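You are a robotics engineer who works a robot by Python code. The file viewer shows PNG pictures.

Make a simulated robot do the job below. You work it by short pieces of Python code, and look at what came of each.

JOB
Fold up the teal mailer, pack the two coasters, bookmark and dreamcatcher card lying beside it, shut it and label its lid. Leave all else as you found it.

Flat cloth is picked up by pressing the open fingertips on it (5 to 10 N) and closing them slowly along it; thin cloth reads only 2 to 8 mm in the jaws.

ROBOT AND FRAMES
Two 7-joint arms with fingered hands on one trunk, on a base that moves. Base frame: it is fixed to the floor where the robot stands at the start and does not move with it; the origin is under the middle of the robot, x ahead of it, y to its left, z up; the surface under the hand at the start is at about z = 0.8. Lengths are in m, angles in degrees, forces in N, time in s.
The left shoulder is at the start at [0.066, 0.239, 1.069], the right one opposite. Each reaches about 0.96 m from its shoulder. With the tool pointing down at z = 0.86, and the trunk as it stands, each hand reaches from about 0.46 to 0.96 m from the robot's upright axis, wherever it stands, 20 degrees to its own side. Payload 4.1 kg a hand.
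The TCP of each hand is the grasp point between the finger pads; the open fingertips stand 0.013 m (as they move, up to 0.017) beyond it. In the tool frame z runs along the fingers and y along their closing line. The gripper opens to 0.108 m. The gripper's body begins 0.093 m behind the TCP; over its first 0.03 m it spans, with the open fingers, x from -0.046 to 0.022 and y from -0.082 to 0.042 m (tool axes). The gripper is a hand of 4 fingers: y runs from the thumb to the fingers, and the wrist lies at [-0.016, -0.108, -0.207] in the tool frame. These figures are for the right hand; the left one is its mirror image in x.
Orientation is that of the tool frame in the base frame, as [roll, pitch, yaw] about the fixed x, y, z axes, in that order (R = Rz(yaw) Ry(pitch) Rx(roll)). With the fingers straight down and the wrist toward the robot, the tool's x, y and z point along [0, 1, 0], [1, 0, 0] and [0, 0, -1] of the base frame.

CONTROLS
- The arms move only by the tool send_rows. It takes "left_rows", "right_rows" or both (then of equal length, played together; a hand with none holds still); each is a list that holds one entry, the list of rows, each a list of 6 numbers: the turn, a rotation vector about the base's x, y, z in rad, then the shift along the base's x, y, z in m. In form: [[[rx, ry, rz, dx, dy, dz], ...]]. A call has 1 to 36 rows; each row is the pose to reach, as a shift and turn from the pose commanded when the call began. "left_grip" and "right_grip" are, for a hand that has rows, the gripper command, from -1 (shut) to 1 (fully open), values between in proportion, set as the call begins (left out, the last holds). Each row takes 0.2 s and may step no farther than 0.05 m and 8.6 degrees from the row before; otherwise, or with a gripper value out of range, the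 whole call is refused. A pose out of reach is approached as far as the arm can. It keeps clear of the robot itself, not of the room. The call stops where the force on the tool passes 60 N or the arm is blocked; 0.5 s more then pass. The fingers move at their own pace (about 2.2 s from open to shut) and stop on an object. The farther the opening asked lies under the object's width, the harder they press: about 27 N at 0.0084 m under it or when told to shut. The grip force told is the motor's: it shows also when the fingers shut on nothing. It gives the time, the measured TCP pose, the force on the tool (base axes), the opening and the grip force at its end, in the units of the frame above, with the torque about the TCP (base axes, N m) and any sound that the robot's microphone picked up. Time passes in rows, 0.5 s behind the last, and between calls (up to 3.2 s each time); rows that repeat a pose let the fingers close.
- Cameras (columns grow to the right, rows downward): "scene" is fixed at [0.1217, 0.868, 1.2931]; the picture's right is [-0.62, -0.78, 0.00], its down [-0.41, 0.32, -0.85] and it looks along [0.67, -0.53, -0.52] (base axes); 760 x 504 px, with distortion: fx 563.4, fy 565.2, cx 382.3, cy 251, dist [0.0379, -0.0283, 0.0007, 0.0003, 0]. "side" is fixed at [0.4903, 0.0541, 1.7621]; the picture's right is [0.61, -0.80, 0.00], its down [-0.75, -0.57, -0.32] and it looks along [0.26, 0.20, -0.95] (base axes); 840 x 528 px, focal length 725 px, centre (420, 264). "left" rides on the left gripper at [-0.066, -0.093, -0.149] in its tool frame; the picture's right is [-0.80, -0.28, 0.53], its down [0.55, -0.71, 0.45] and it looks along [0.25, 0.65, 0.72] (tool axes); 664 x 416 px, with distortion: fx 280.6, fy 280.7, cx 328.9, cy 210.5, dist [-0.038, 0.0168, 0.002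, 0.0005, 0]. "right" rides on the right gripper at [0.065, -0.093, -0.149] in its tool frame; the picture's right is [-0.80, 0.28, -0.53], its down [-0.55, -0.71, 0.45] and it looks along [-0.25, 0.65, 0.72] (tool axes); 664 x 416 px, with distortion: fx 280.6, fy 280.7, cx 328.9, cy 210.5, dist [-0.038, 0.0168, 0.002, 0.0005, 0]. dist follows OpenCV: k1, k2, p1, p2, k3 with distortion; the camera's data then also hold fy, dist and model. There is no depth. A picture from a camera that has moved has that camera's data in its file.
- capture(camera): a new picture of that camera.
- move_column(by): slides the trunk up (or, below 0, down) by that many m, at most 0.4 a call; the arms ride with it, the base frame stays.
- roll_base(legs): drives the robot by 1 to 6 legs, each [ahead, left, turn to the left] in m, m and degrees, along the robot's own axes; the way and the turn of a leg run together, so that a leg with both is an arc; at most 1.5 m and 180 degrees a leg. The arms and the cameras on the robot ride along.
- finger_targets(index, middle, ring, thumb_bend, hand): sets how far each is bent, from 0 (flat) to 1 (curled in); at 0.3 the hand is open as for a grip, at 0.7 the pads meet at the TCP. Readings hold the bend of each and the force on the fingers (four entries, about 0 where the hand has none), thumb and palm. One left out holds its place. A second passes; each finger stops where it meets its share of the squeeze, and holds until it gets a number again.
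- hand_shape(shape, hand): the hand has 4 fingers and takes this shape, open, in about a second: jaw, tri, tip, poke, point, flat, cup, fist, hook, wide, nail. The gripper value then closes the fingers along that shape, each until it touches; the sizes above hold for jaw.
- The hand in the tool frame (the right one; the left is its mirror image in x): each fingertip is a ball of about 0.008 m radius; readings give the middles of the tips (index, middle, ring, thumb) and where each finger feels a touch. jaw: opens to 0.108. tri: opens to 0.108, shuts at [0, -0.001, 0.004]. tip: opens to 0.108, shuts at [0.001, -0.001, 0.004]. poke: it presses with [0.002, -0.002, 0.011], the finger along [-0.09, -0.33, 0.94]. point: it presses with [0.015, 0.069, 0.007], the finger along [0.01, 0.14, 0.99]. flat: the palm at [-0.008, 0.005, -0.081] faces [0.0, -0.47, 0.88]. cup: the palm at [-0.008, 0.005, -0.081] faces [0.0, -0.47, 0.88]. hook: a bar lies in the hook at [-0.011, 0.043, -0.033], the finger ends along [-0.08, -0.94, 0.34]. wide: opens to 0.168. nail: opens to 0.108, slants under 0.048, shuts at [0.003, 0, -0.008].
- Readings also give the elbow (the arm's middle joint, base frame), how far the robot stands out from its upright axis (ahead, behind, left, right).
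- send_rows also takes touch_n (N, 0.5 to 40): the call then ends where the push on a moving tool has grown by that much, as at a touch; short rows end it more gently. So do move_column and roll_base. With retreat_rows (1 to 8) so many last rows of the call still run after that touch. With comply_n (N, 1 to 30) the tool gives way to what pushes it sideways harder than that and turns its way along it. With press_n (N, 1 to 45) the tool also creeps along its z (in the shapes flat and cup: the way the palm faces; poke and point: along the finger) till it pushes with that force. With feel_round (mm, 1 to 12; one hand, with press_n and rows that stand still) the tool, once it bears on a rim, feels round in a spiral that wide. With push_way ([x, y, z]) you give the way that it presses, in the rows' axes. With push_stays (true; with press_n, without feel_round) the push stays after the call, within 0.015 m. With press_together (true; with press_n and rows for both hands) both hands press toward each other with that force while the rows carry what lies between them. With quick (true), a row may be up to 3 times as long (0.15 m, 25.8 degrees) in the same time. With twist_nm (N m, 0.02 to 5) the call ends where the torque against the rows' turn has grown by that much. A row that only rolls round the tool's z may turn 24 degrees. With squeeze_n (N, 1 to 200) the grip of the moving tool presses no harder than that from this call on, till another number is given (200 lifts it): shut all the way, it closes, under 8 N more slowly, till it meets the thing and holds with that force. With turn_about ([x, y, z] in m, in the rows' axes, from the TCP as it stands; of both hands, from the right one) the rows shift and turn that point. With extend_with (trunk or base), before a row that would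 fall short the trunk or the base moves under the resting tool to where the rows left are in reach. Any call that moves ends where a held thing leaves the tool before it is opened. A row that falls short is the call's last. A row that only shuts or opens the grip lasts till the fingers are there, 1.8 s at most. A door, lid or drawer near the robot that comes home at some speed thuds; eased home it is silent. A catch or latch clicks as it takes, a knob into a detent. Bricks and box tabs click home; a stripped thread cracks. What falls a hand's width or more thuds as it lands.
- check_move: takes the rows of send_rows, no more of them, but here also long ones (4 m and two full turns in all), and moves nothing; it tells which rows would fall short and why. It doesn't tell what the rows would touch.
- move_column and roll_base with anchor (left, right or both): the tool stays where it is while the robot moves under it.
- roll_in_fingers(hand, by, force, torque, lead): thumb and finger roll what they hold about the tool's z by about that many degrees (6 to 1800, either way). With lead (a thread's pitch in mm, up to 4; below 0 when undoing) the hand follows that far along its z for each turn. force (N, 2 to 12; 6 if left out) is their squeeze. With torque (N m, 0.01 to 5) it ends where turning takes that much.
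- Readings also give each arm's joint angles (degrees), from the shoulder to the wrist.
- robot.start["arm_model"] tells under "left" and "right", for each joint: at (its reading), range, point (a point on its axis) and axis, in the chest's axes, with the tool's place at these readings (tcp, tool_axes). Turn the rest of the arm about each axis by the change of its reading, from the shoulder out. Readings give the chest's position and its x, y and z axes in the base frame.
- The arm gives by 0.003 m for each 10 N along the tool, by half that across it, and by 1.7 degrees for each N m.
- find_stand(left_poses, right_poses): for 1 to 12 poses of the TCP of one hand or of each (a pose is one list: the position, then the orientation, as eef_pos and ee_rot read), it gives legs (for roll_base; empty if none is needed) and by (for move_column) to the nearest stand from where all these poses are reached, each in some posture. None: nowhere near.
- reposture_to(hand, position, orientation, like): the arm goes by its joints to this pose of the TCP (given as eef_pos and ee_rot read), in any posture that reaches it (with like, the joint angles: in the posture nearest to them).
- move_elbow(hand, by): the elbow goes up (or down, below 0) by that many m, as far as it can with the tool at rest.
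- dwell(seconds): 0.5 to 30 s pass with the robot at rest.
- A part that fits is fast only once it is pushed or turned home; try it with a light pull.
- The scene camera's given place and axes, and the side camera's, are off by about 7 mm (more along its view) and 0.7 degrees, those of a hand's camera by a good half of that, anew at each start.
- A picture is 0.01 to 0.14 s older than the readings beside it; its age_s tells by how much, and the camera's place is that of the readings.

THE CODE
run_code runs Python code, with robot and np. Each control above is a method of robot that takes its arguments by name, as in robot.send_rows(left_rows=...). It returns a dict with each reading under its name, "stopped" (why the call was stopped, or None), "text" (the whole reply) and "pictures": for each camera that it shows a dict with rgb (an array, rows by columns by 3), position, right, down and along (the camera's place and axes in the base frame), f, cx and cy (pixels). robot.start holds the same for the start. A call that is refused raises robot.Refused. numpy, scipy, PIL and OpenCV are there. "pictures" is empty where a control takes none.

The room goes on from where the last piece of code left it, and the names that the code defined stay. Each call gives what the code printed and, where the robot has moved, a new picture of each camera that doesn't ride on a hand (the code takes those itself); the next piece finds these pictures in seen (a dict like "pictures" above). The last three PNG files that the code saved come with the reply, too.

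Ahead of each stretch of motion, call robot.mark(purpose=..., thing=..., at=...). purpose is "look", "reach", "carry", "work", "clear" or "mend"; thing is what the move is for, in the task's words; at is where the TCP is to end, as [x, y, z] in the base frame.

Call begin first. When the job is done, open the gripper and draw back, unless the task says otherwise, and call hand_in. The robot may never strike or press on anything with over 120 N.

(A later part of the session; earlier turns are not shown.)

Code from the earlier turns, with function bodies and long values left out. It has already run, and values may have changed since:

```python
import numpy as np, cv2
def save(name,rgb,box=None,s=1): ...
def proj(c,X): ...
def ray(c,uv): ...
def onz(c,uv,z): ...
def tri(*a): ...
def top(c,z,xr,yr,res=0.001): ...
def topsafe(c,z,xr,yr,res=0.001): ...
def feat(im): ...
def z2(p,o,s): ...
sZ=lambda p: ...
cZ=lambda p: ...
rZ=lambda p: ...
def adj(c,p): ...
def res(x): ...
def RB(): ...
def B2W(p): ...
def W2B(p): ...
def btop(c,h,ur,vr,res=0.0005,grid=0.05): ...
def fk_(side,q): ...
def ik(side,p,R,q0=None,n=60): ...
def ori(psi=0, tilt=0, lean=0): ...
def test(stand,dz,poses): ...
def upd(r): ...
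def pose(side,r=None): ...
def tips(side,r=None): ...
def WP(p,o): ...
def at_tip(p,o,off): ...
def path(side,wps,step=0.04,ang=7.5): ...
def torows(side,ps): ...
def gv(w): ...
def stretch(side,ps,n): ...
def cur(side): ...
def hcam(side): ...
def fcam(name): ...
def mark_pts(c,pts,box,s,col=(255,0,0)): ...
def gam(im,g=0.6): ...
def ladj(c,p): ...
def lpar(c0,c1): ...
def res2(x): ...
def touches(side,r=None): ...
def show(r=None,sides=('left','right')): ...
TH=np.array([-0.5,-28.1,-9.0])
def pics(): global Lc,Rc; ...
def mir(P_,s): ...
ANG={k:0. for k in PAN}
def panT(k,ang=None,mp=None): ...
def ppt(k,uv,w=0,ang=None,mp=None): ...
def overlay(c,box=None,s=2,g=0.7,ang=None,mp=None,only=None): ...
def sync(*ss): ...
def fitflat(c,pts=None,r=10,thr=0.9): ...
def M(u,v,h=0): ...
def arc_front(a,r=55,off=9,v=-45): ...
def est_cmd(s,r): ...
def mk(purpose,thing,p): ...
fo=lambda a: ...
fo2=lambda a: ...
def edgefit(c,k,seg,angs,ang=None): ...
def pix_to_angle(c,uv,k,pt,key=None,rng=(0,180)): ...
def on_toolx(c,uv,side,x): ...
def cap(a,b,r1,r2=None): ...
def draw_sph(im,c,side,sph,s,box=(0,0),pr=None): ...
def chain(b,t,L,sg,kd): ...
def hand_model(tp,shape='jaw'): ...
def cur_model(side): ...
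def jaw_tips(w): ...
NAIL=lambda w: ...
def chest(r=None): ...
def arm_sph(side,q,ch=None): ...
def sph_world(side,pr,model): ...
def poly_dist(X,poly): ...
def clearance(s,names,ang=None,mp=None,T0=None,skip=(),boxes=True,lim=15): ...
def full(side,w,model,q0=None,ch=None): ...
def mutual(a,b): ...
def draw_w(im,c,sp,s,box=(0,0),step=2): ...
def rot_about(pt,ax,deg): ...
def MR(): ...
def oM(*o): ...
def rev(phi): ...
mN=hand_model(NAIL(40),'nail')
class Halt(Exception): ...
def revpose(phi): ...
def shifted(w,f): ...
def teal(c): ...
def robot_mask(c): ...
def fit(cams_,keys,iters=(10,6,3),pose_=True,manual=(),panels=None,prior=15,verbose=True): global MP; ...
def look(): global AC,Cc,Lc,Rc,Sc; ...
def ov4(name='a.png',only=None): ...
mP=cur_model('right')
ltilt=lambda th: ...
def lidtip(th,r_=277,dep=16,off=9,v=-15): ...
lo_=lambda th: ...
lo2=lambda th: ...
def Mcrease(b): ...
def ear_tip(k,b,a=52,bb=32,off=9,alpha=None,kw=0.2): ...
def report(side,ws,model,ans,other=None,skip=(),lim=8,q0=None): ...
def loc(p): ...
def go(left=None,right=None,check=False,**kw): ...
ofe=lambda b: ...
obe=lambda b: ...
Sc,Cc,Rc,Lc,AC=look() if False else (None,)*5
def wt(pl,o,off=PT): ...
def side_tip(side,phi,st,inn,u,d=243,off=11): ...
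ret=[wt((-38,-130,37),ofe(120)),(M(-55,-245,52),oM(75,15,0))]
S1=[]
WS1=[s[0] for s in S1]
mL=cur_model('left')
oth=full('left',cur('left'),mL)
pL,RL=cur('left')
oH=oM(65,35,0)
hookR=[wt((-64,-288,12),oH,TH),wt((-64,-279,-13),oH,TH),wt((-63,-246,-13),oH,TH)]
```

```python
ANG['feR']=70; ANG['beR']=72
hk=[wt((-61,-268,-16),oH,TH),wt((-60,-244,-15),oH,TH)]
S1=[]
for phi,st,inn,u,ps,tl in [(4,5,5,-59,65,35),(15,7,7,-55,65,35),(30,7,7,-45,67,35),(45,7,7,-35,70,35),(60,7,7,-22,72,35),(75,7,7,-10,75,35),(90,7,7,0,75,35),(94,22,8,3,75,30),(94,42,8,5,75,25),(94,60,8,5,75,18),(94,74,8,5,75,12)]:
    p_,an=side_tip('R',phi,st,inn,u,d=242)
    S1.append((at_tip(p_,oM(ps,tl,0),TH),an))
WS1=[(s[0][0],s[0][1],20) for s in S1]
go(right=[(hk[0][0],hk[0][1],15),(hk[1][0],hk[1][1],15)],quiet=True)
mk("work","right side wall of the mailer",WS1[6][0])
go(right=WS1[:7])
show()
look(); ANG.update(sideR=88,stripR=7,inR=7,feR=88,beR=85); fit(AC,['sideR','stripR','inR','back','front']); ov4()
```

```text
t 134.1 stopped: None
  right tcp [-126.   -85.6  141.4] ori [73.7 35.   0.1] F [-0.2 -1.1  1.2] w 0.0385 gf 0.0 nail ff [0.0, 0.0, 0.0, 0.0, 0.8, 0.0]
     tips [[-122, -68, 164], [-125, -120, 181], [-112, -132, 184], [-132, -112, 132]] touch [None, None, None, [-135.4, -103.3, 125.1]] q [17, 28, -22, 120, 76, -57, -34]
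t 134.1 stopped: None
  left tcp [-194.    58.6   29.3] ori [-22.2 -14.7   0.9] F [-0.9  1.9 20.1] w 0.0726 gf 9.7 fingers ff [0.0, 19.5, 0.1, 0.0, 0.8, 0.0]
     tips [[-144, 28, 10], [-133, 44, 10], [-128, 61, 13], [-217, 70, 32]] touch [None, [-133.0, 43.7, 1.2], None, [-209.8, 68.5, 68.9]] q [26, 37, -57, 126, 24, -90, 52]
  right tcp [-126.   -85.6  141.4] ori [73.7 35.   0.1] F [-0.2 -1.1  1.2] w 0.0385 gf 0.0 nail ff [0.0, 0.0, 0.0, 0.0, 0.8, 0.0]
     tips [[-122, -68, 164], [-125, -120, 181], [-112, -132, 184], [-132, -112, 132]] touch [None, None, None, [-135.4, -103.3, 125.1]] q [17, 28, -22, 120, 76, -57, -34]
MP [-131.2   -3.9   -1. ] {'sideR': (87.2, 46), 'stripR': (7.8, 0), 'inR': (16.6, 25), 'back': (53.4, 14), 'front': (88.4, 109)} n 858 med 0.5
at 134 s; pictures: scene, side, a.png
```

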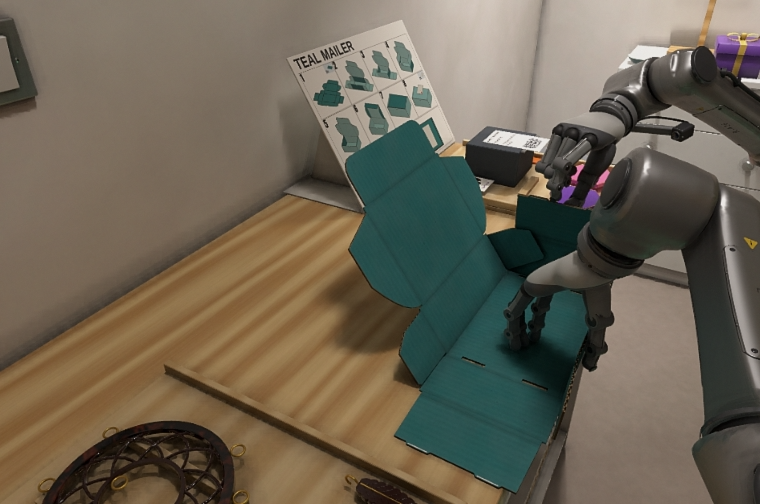

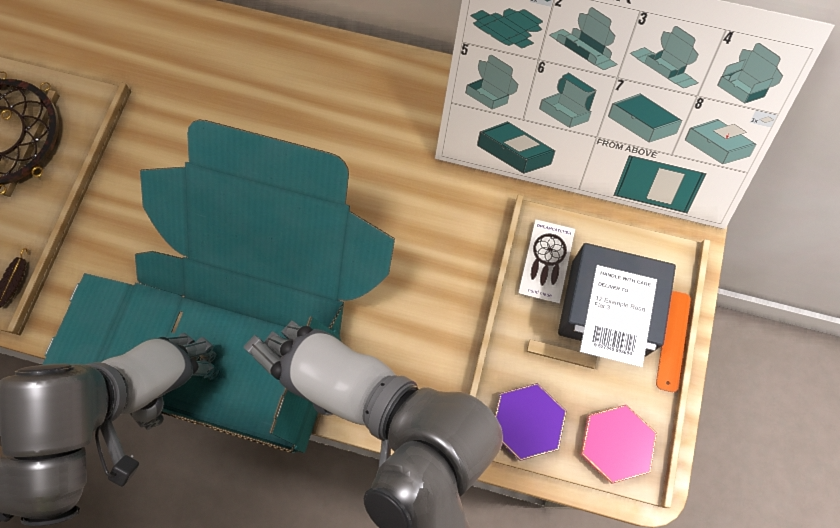

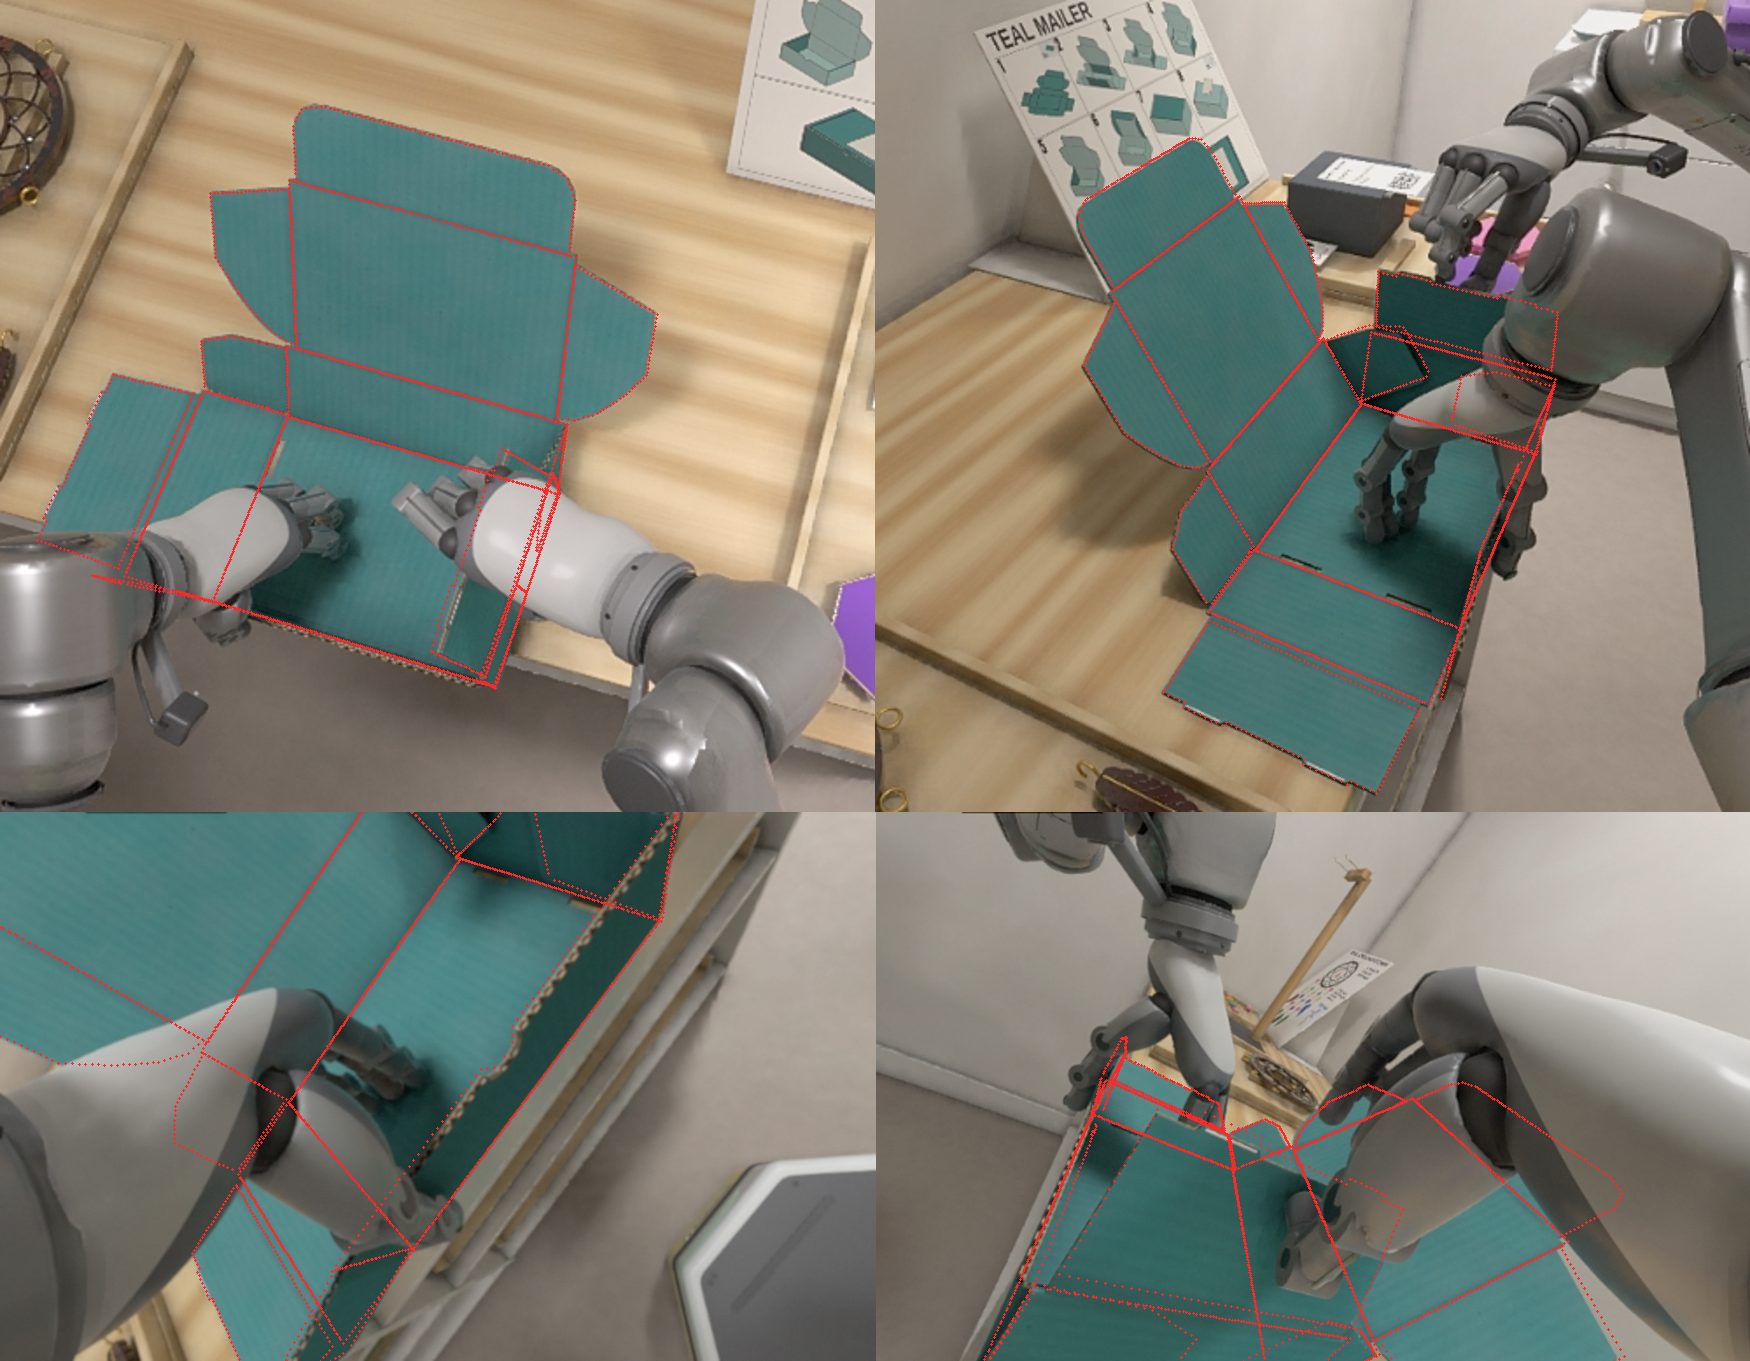

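```python
S2=[]
for phi,st,inn,u,ps,tl in [(91,16,16,2,75,32),(91,26,24,3,75,28),(91,36,32,4,75,23),(91,44,42,4,75,18)]:
    p_,an=side_tip('R',phi,st,inn,u,d=239)
    S2.append((at_tip(p_,oM(ps,tl,0),TH),an))
WS2=[(s[0][0],s[0][1],10) for s in S2]
report('right',[s[0] for s in S2],mN,[s[1] for s in S2],other=full('left',cur('left'),cur_model('left')))
mk("work","right inner wall of the mailer",WS2[-1][0])
go(right=WS2+[WS2[-1]]*2)
look(); ANG.update(sideR=89,stripR=44,inR=44,feR=90,beR=115); fit(AC,['sideR','stripR','inR','back','front','beR']); ov4()
```

```text
0 [-123  -66  133] {'thumbtip/inR': 0} ('indextip', 'index', 78) [118 -58 -31] 
1 [-122  -51  122] {'thumbtip/inR': 0} ('indextip', 'index', 59) [117 -60 -27] 
2 [-121  -38  107] {'thumb/inR': 7, 'thumbtip/inR': 0} ('indextip', 'index', 42) [115 -62 -24] 
3 [-120  -31   90] {'thumb/inR': 3, 'thumbtip/inR': 0} ('indextip', 'index', 29) [113 -65 -21] 
t 136.8 stopped: None
  right tcp [-119.9  -34.7   92.4] ori [74.1 18.  -0.1] F [-0.6 -3.7  7.1] w 0.0382 gf 0.1 nail ff [0.0, 0.1, 0.1, 0.1, 8.3, 0.1]
     tips [[-115, -12, 109], [-115, -56, 140], [-102, -67, 145], [-127, -62, 93]] touch [None, None, None, [-129.8, -54.2, 85.2]] q [25, 22, -34, 114, 56, -66, -22]
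MP [-131.6   -3.6   -1.1] {'sideR': (94.9, 16), 'stripR': (53.2, 4), 'inR': (30.9, 10), 'back': (56.5, 15), 'front': (87.9, 99), 'beR': (125.8, 23)} n 779 med 0.57
at 137 s; pictures: scene, side, a.png
```

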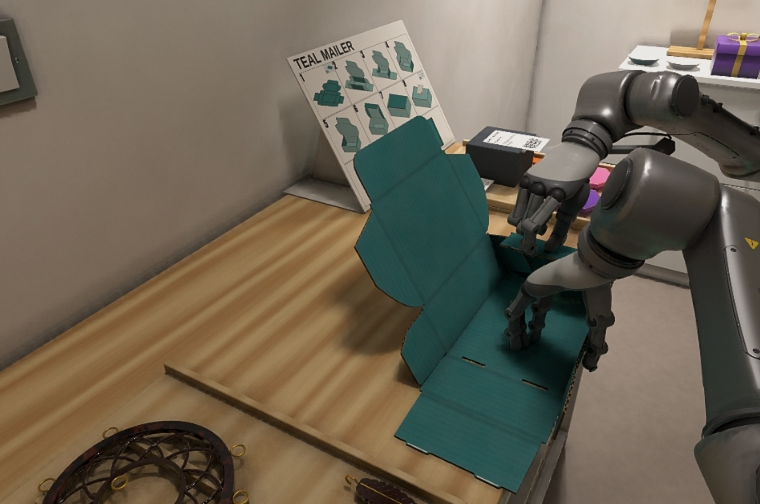

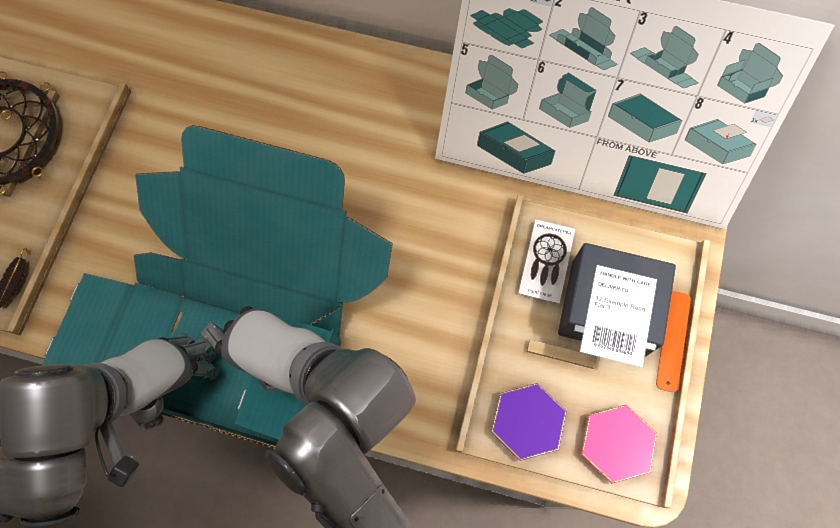

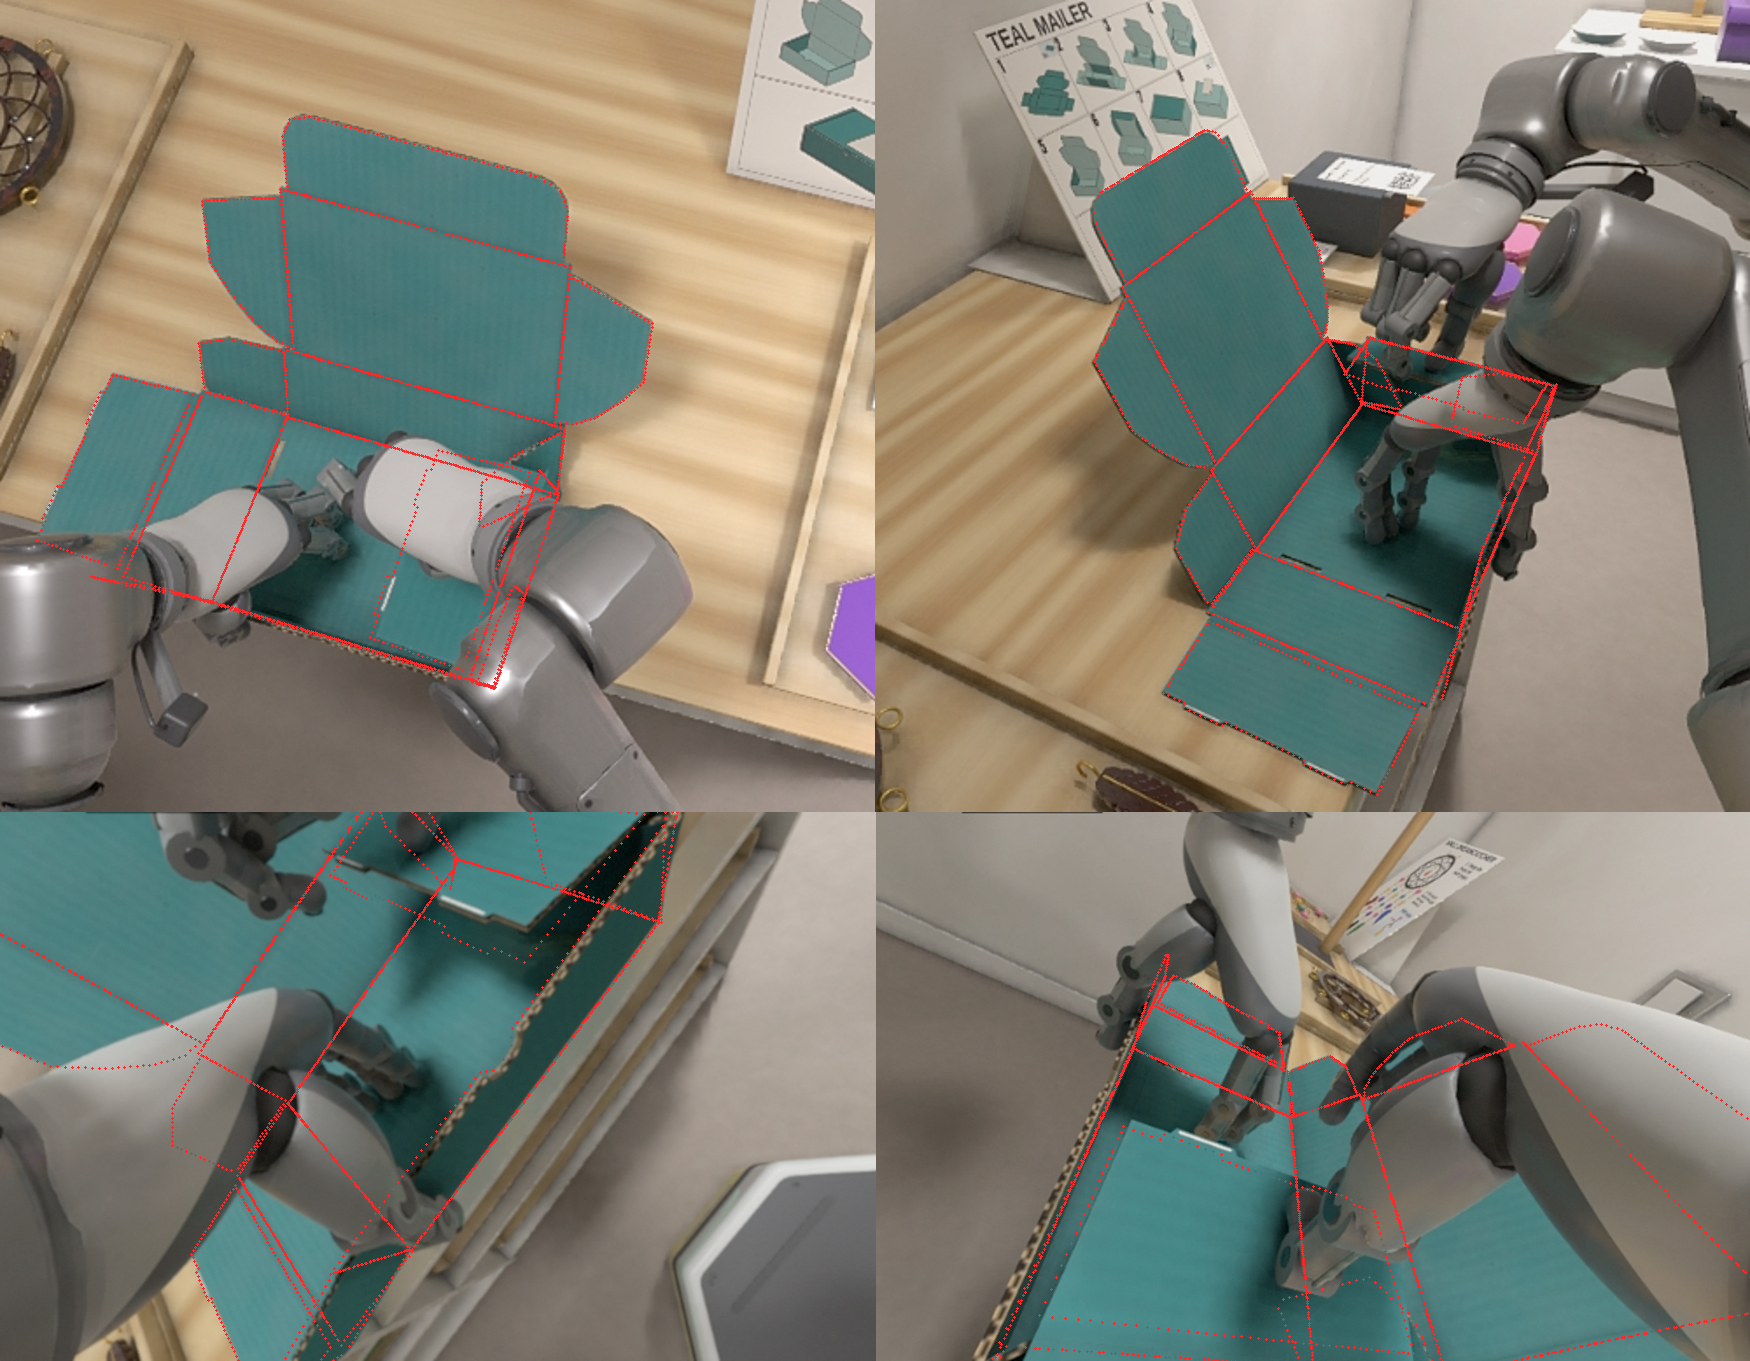

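```python
def stt(side,phi,tot,**kw):
    an=dict(ANG); an['side'+side]=phi; an['strip'+side]=tot*0.55; an['in'+side]=tot*0.45; an.update(kw); return an
def ptip(side,an,u,d,off=11):
    return ppt('in'+side,(u,(-1 if side=='R' else 1)*d),-off,an)[0]
rel=[];relA=[]
for phi,tot,ps,tl in [(90,58,76,26),(80,46,80,32),(64,40,84,35),(48,36,88,35)]:
    an=stt('R',phi,tot,beR=80,feR=80); rel.append(at_tip(ptip('R',an,0,240),oM(ps,tl,0),TH)); relA.append(an)
rest=stt('R',48,36,beR=72,feR=70,back=53)
rel+= [(M(-3,-205,140),oM(90,35,0)),(M(-8,-262,128),oM(90,35,0))]; relA+=[rest]*2
report('right',rel,mN,relA,other=full('left',cur('left'),cur_model('left')))
go(right=rel,check=True)
print(jaw_tips(64))
```

```text
0 [-126  -45  118] {'thumbtip/inR': 0} ('indextip', 'index', 50) [117 -61 -26] 
1 [-129  -76  132] {'thumbtip/inR': 0} ('indextip', 'index', 82) [116 -60 -37] 
2 [-131 -116  132] {'thumbtip/inR': 0} ('indextip', 'index', 118) [113 -62 -47] 
3 [-134 -153  118] {'thumbtip/inR': 0} ('index', 'index', 145) [108 -67 -56] 
4 [-139 -208  140] {} ('index', 'index', 204) [107 -73 -59] 
5 [-145 -265  128] {} ('index', 'index', 255) [102 -78 -65] 
10 rows: every row is in reach
[[9, 39.407407407407405, 4], [-10, 40.0, 4], [-28, 40.0, 0], [-3.7407407407407405, -39.81481481481481, 2.5]]
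at 137 s; pictures: scene, side
```

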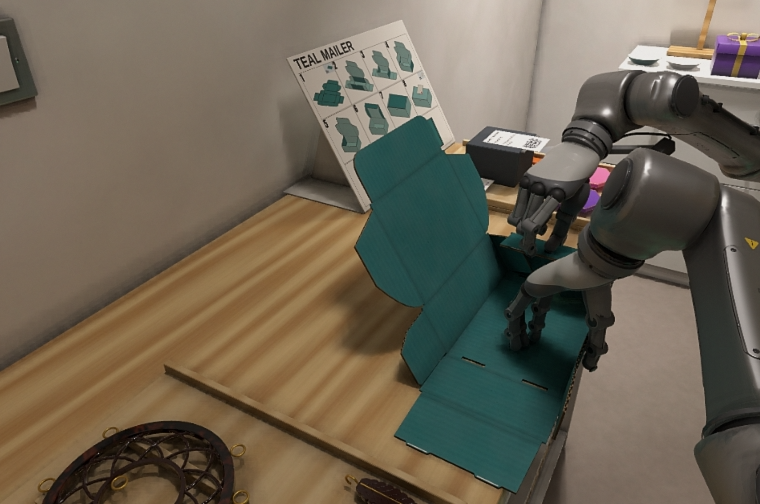

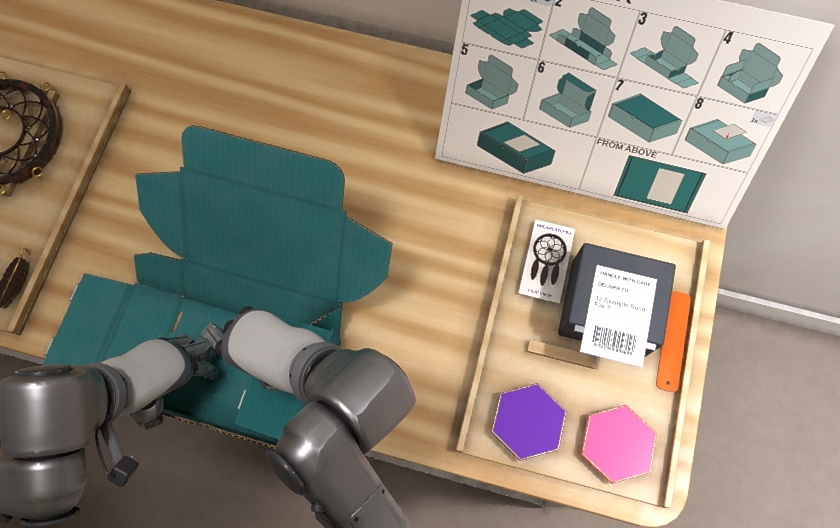

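```python
mk("reach","right side wall of the mailer, thumb on the outer wall and fingers on the inner",rel[-1][0])
go(right=[(w[0],w[1],25) for w in rel[:4]]+rel[4:],quiet=True)
upd(robot.hand_shape(shape='jaw',hand='right'))
show()
look(); ANG.update(rest); fit(AC,['sideR','stripR','inR','back','front','beR','feR']); ov4()
```

```text
t 140.7 stopped: None
  left tcp [-193.9   58.4   29.2] ori [-22.2 -14.6   1. ] F [-1.8  1.6 19.1] w 0.0723 gf 10.0 fingers ff [0.0, 19.3, 0.0, 0.1, 0.8, 0.0]
     tips [[-144, 28, 10], [-134, 44, 9], [-128, 61, 13], [-217, 70, 31]] touch [None, [-132.9, 43.6, 1.3], None, [-209.4, 68.6, 67.9]] q [26, 37, -57, 126, 24, -90, 52]
  right tcp [-145.9 -266.2  128.3] ori [88.7 34.7  0.5] F [0.  0.3 0.5] w 0.0992 gf 0.0 jaw ff [0.0, 0.1, 0.0, 0.0, 0.0, 0.0]
     tips [[-153, -215, 160], [-135, -219, 156], [-117, -221, 156], [-139, -315, 92]] touch None q [16, 42, -7, 103, 112, -79, -64]
MP [-131.2   -4.    -1. ] {'sideR': (42.2, 129), 'stripR': (40.3, 28), 'inR': (0.2, 64), 'back': (55.9, 23), 'front': (88.4, 106), 'beR': (76.2, 25), 'feR': (81.1, 33)} n 1048 med 0.46
at 141 s; pictures: scene, side, a.png
```

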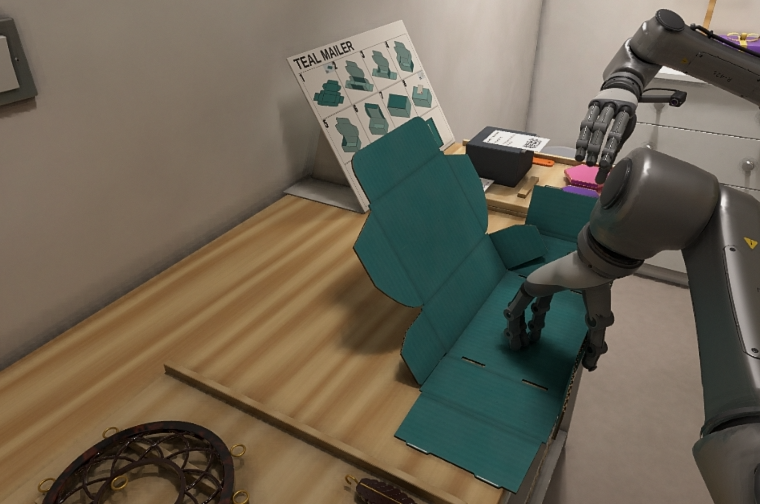

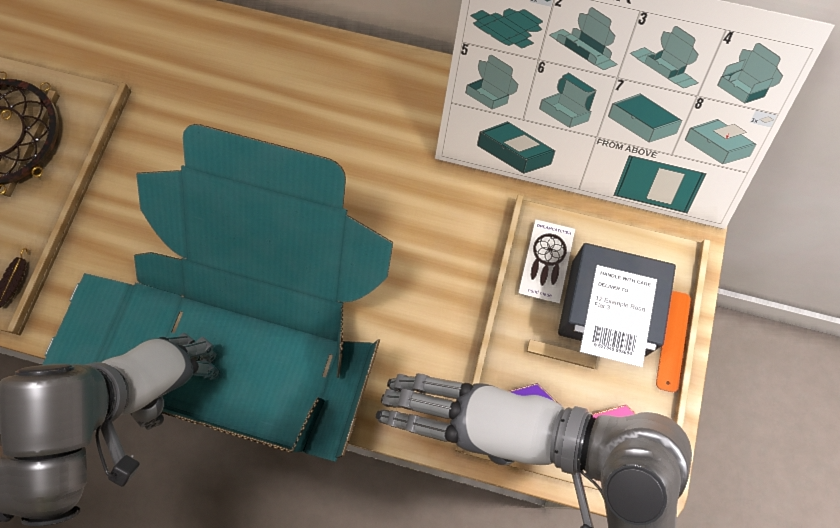

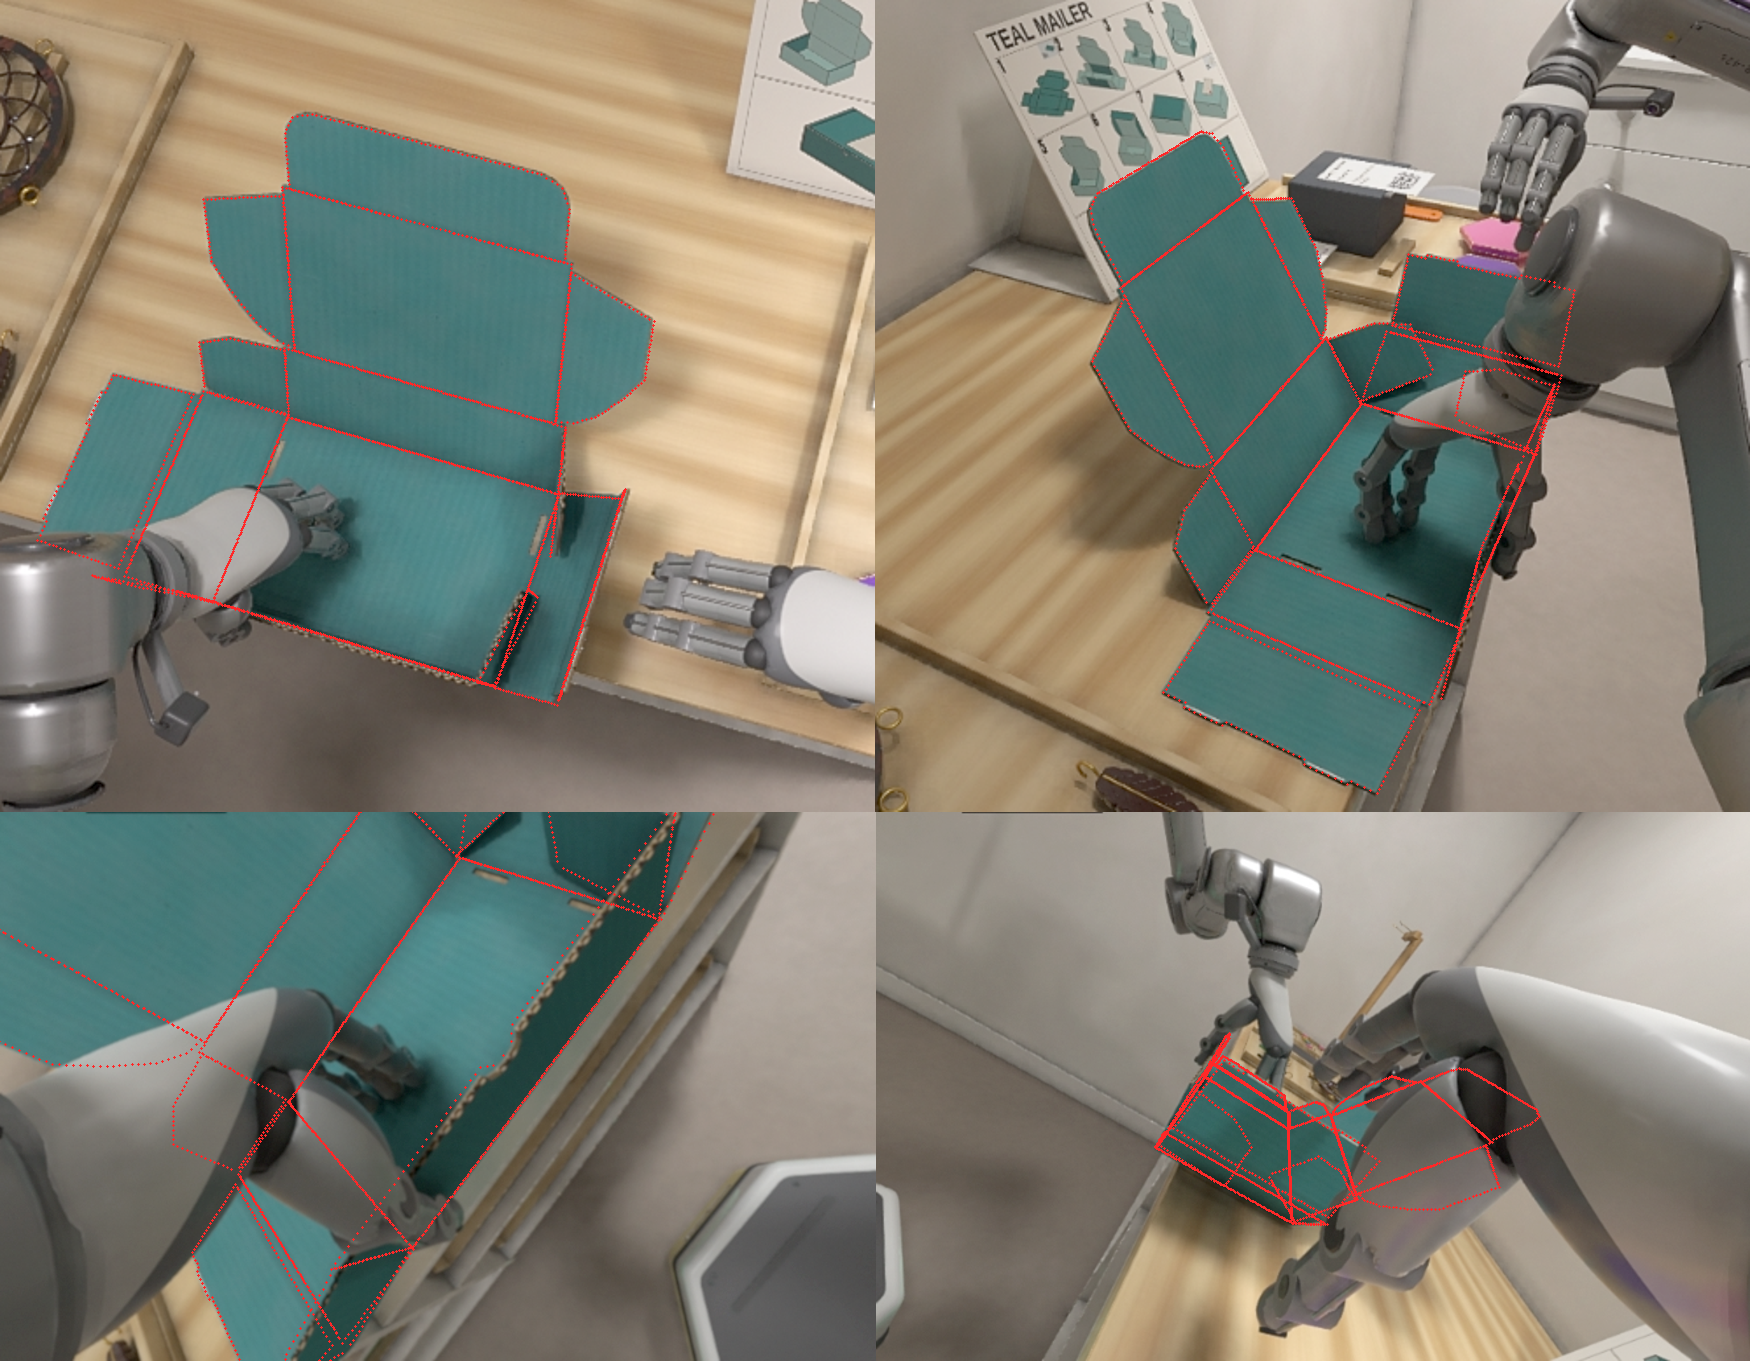

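```python
def stt(side,phi,tot,**kw):
    an=dict(ANG); an['side'+side]=phi
    inn=min(max(0,(tot-40)*0.3),15) if tot<=105 else tot-90
    an['strip'+side]=tot-inn; an['in'+side]=inn; an.update(kw); return an
w_=52
jt=np.array(jaw_tips(w_)); FO=np.array([-10,jt[1][1],4.]); mJ52=hand_model(jaw_tips(w_))
UC=-8
rp=[];rpA=[]
for phi,tot,d,off,tl in [(42,40,246,26,35),(42,40,246,12,35),(55,48,244,11,35),(68,56,241,11,34),(80,64,238,11,32),(90,71,236,11,31)]:
    an=stt('R',phi,tot,beR=85 if phi<85 else 120,feR=75 if phi<75 else phi); rp.append(at_tip(ptip('R',an,UC,d,off),oM(90,tl,0),FO)); rpA.append(an)
    print(np.round(loc(rp[-1][0]+rp[-1][1]@jt[3]),1), np.round(loc(rp[-1][0]+rp[-1][1]@FO),1))
report('right',rp,mJ52,rpA,other=full('left',cur('left'),cur_model('left')))
go(right=rp,check=True)
```

```text
[ -15.1 -255.    69.5] [  -8.  -198.4  107.3]
[ -15.1 -241.1   71.4] [  -8.  -184.6  109.2]
[ -15.1 -205.4   83.3] [  -8.  -148.8  121.1]
[ -15.1 -171.5   84.4] [  -8.  -114.2  121.2]
[ -15.1 -143.5   77.6] [ -8.  -85.1 112.4]
[ -15.1 -123.1   66.3] [ -8. -64. 100.]
0 [-153 -232   91] {} ('middle', 'index', 205) [103 -76 -66] 
1 [-153 -218   93] {'index/inR': 4, 'indextip/inR': 2, 'middle/inR': 1, 'middletip/inR': -2, 'ring/inR': 5, 'ringtip/inR': 1} ('middle', 'index', 192) [104 -75 -65] 
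2 [-152 -183  105] {'indextip/inR': 1, 'middle/inR': 4, 'middletip/inR': 1, 'ringtip/inR': 3} ('middle', 'index', 159) [108 -72 -60] 
3 [-152 -148  106] {'indextip/inR': 1, 'middletip/inR': 1, 'ringtip/inR': 4} ('middletip', 'index', 125) [110 -70 -56] 
4 [-151 -120   98] {'indextip/inR': 1, 'middletip/inR': 0, 'ringtip/inR': 4} ('middle', 'index', 94) [110 -68 -53] 
5 [-151  -99   86] {'thumbtip/feR': 5, 'thumbtip/sideR': 1, 'thumbtip/stripR': 3, 'indextip/inR': 0, 'middletip/inR': 1, 'ringtip/inR': 4} ('middle', 'index', 71) [110 -66 -52] 
7 rows: every row is in reach
at 141 s; pictures: scene, side
```

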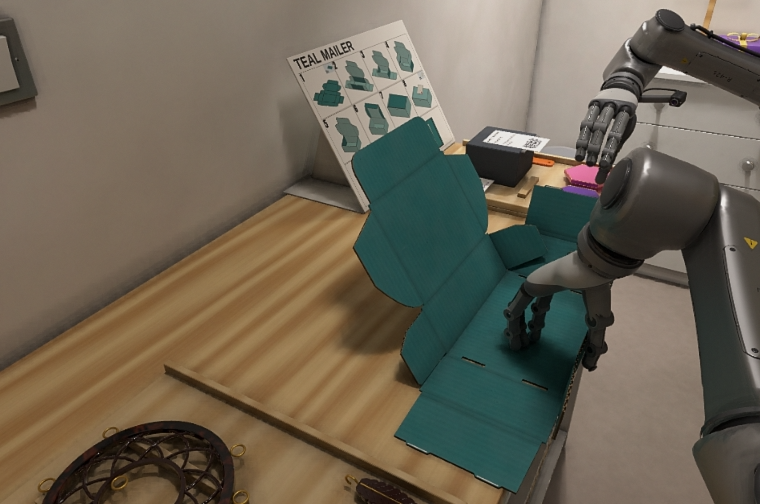

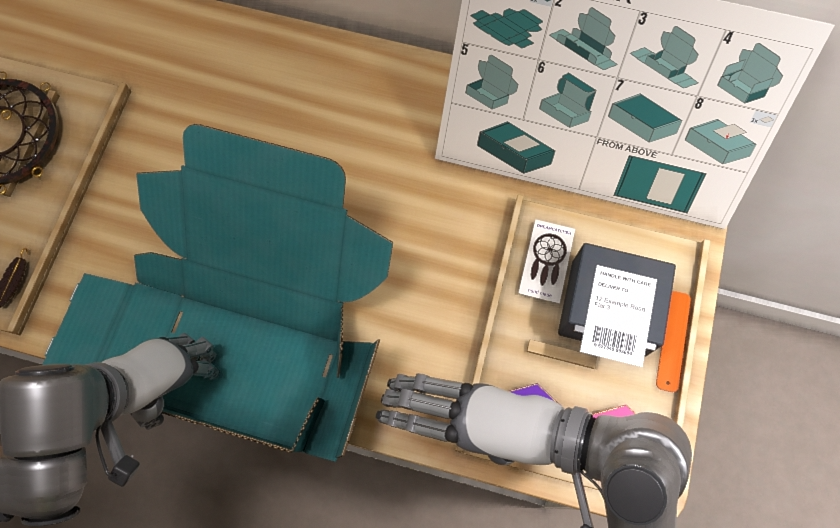

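```python
w_=56
jt=np.array(jaw_tips(w_)); FO=np.array([-10,jt[1][1],4.])
rp=[]
for phi,tot,d,off,tl in [(42,40,246,26,35),(42,40,246,12,35),(55,48,244,11,35),(68,56,241,11,36),(80,64,238,11,36),(90,72,236,11,36)]:
    an=stt('R',phi,tot); rp.append(at_tip(ptip('R',an,UC,d,off),oM(90,tl,0),FO))
print(np.round(loc(rp[-1][0]+rp[-1][1]@jt[3]),1))
go(right=[(rp[0][0],rp[0][1],12)],rg=w_,quiet=True)
mk("work","right side wall of the mailer",rp[-1][0])
go(right=[(w[0],w[1],15) for w in rp[1:]]+[rp[-1]],squeeze_n=25)
show()
look(); ANG.update(stt('R',90,72,beR=122,feR=90)); fit(AC,['sideR','stripR','inR','back','front','beR']); ov4()
```

```text
[ -14.9 -122.6   58.1]
t 145.5 stopped: None
  right tcp [-149.9  -98.1   82.5] ori [88.8 35.8  0.2] F [-0.1 -3.4  2.8] w 0.0559 gf 0.2 jaw ff [0.0, 3.8, 0.1, 0.1, 0.0, 0.0]
     tips [[-158, -67, 100], [-140, -69, 100], [-122, -68, 103], [-147, -126, 59]] touch [None, [-137.3, -65.9, 91.2], None, None] q [18, 28, -22, 108, 95, -66, -57]
t 145.5 stopped: None
  left tcp [-193.9   58.4   29.2] ori [-22.2 -14.6   1. ] F [-1.3  2.4 19.2] w 0.0723 gf 9.7 fingers ff [0.0, 19.3, 0.0, 0.0, 0.8, 0.0]
     tips [[-144, 28, 10], [-134, 44, 9], [-128, 61, 13], [-217, 70, 31]] touch [None, [-133.5, 43.1, 1.3], None, [-210.2, 68.3, 68.6]] q [26, 37, -57, 126, 24, -90, 52]
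  right tcp [-149.9  -98.1   82.5] ori [88.8 35.8  0.2] F [-0.1 -3.4  2.8] w 0.0559 gf 0.2 jaw ff [0.0, 3.8, 0.1, 0.1, 0.0, 0.0]
     tips [[-158, -67, 100], [-140, -69, 100], [-122, -68, 103], [-147, -126, 59]] touch [None, [-137.3, -65.9, 91.2], None, None] q [18, 28, -22, 108, 95, -66, -57]
MP [-131.1   -4.3   -1. ] {'sideR': (91.9, 89), 'stripR': (65.4, 7), 'inR': (-1.4, 58), 'back': (56.7, 24), 'front': (88.3, 134), 'beR': (126.0, 33)} n 1044 med 0.54
at 145 s; pictures: scene, side, a.png
```

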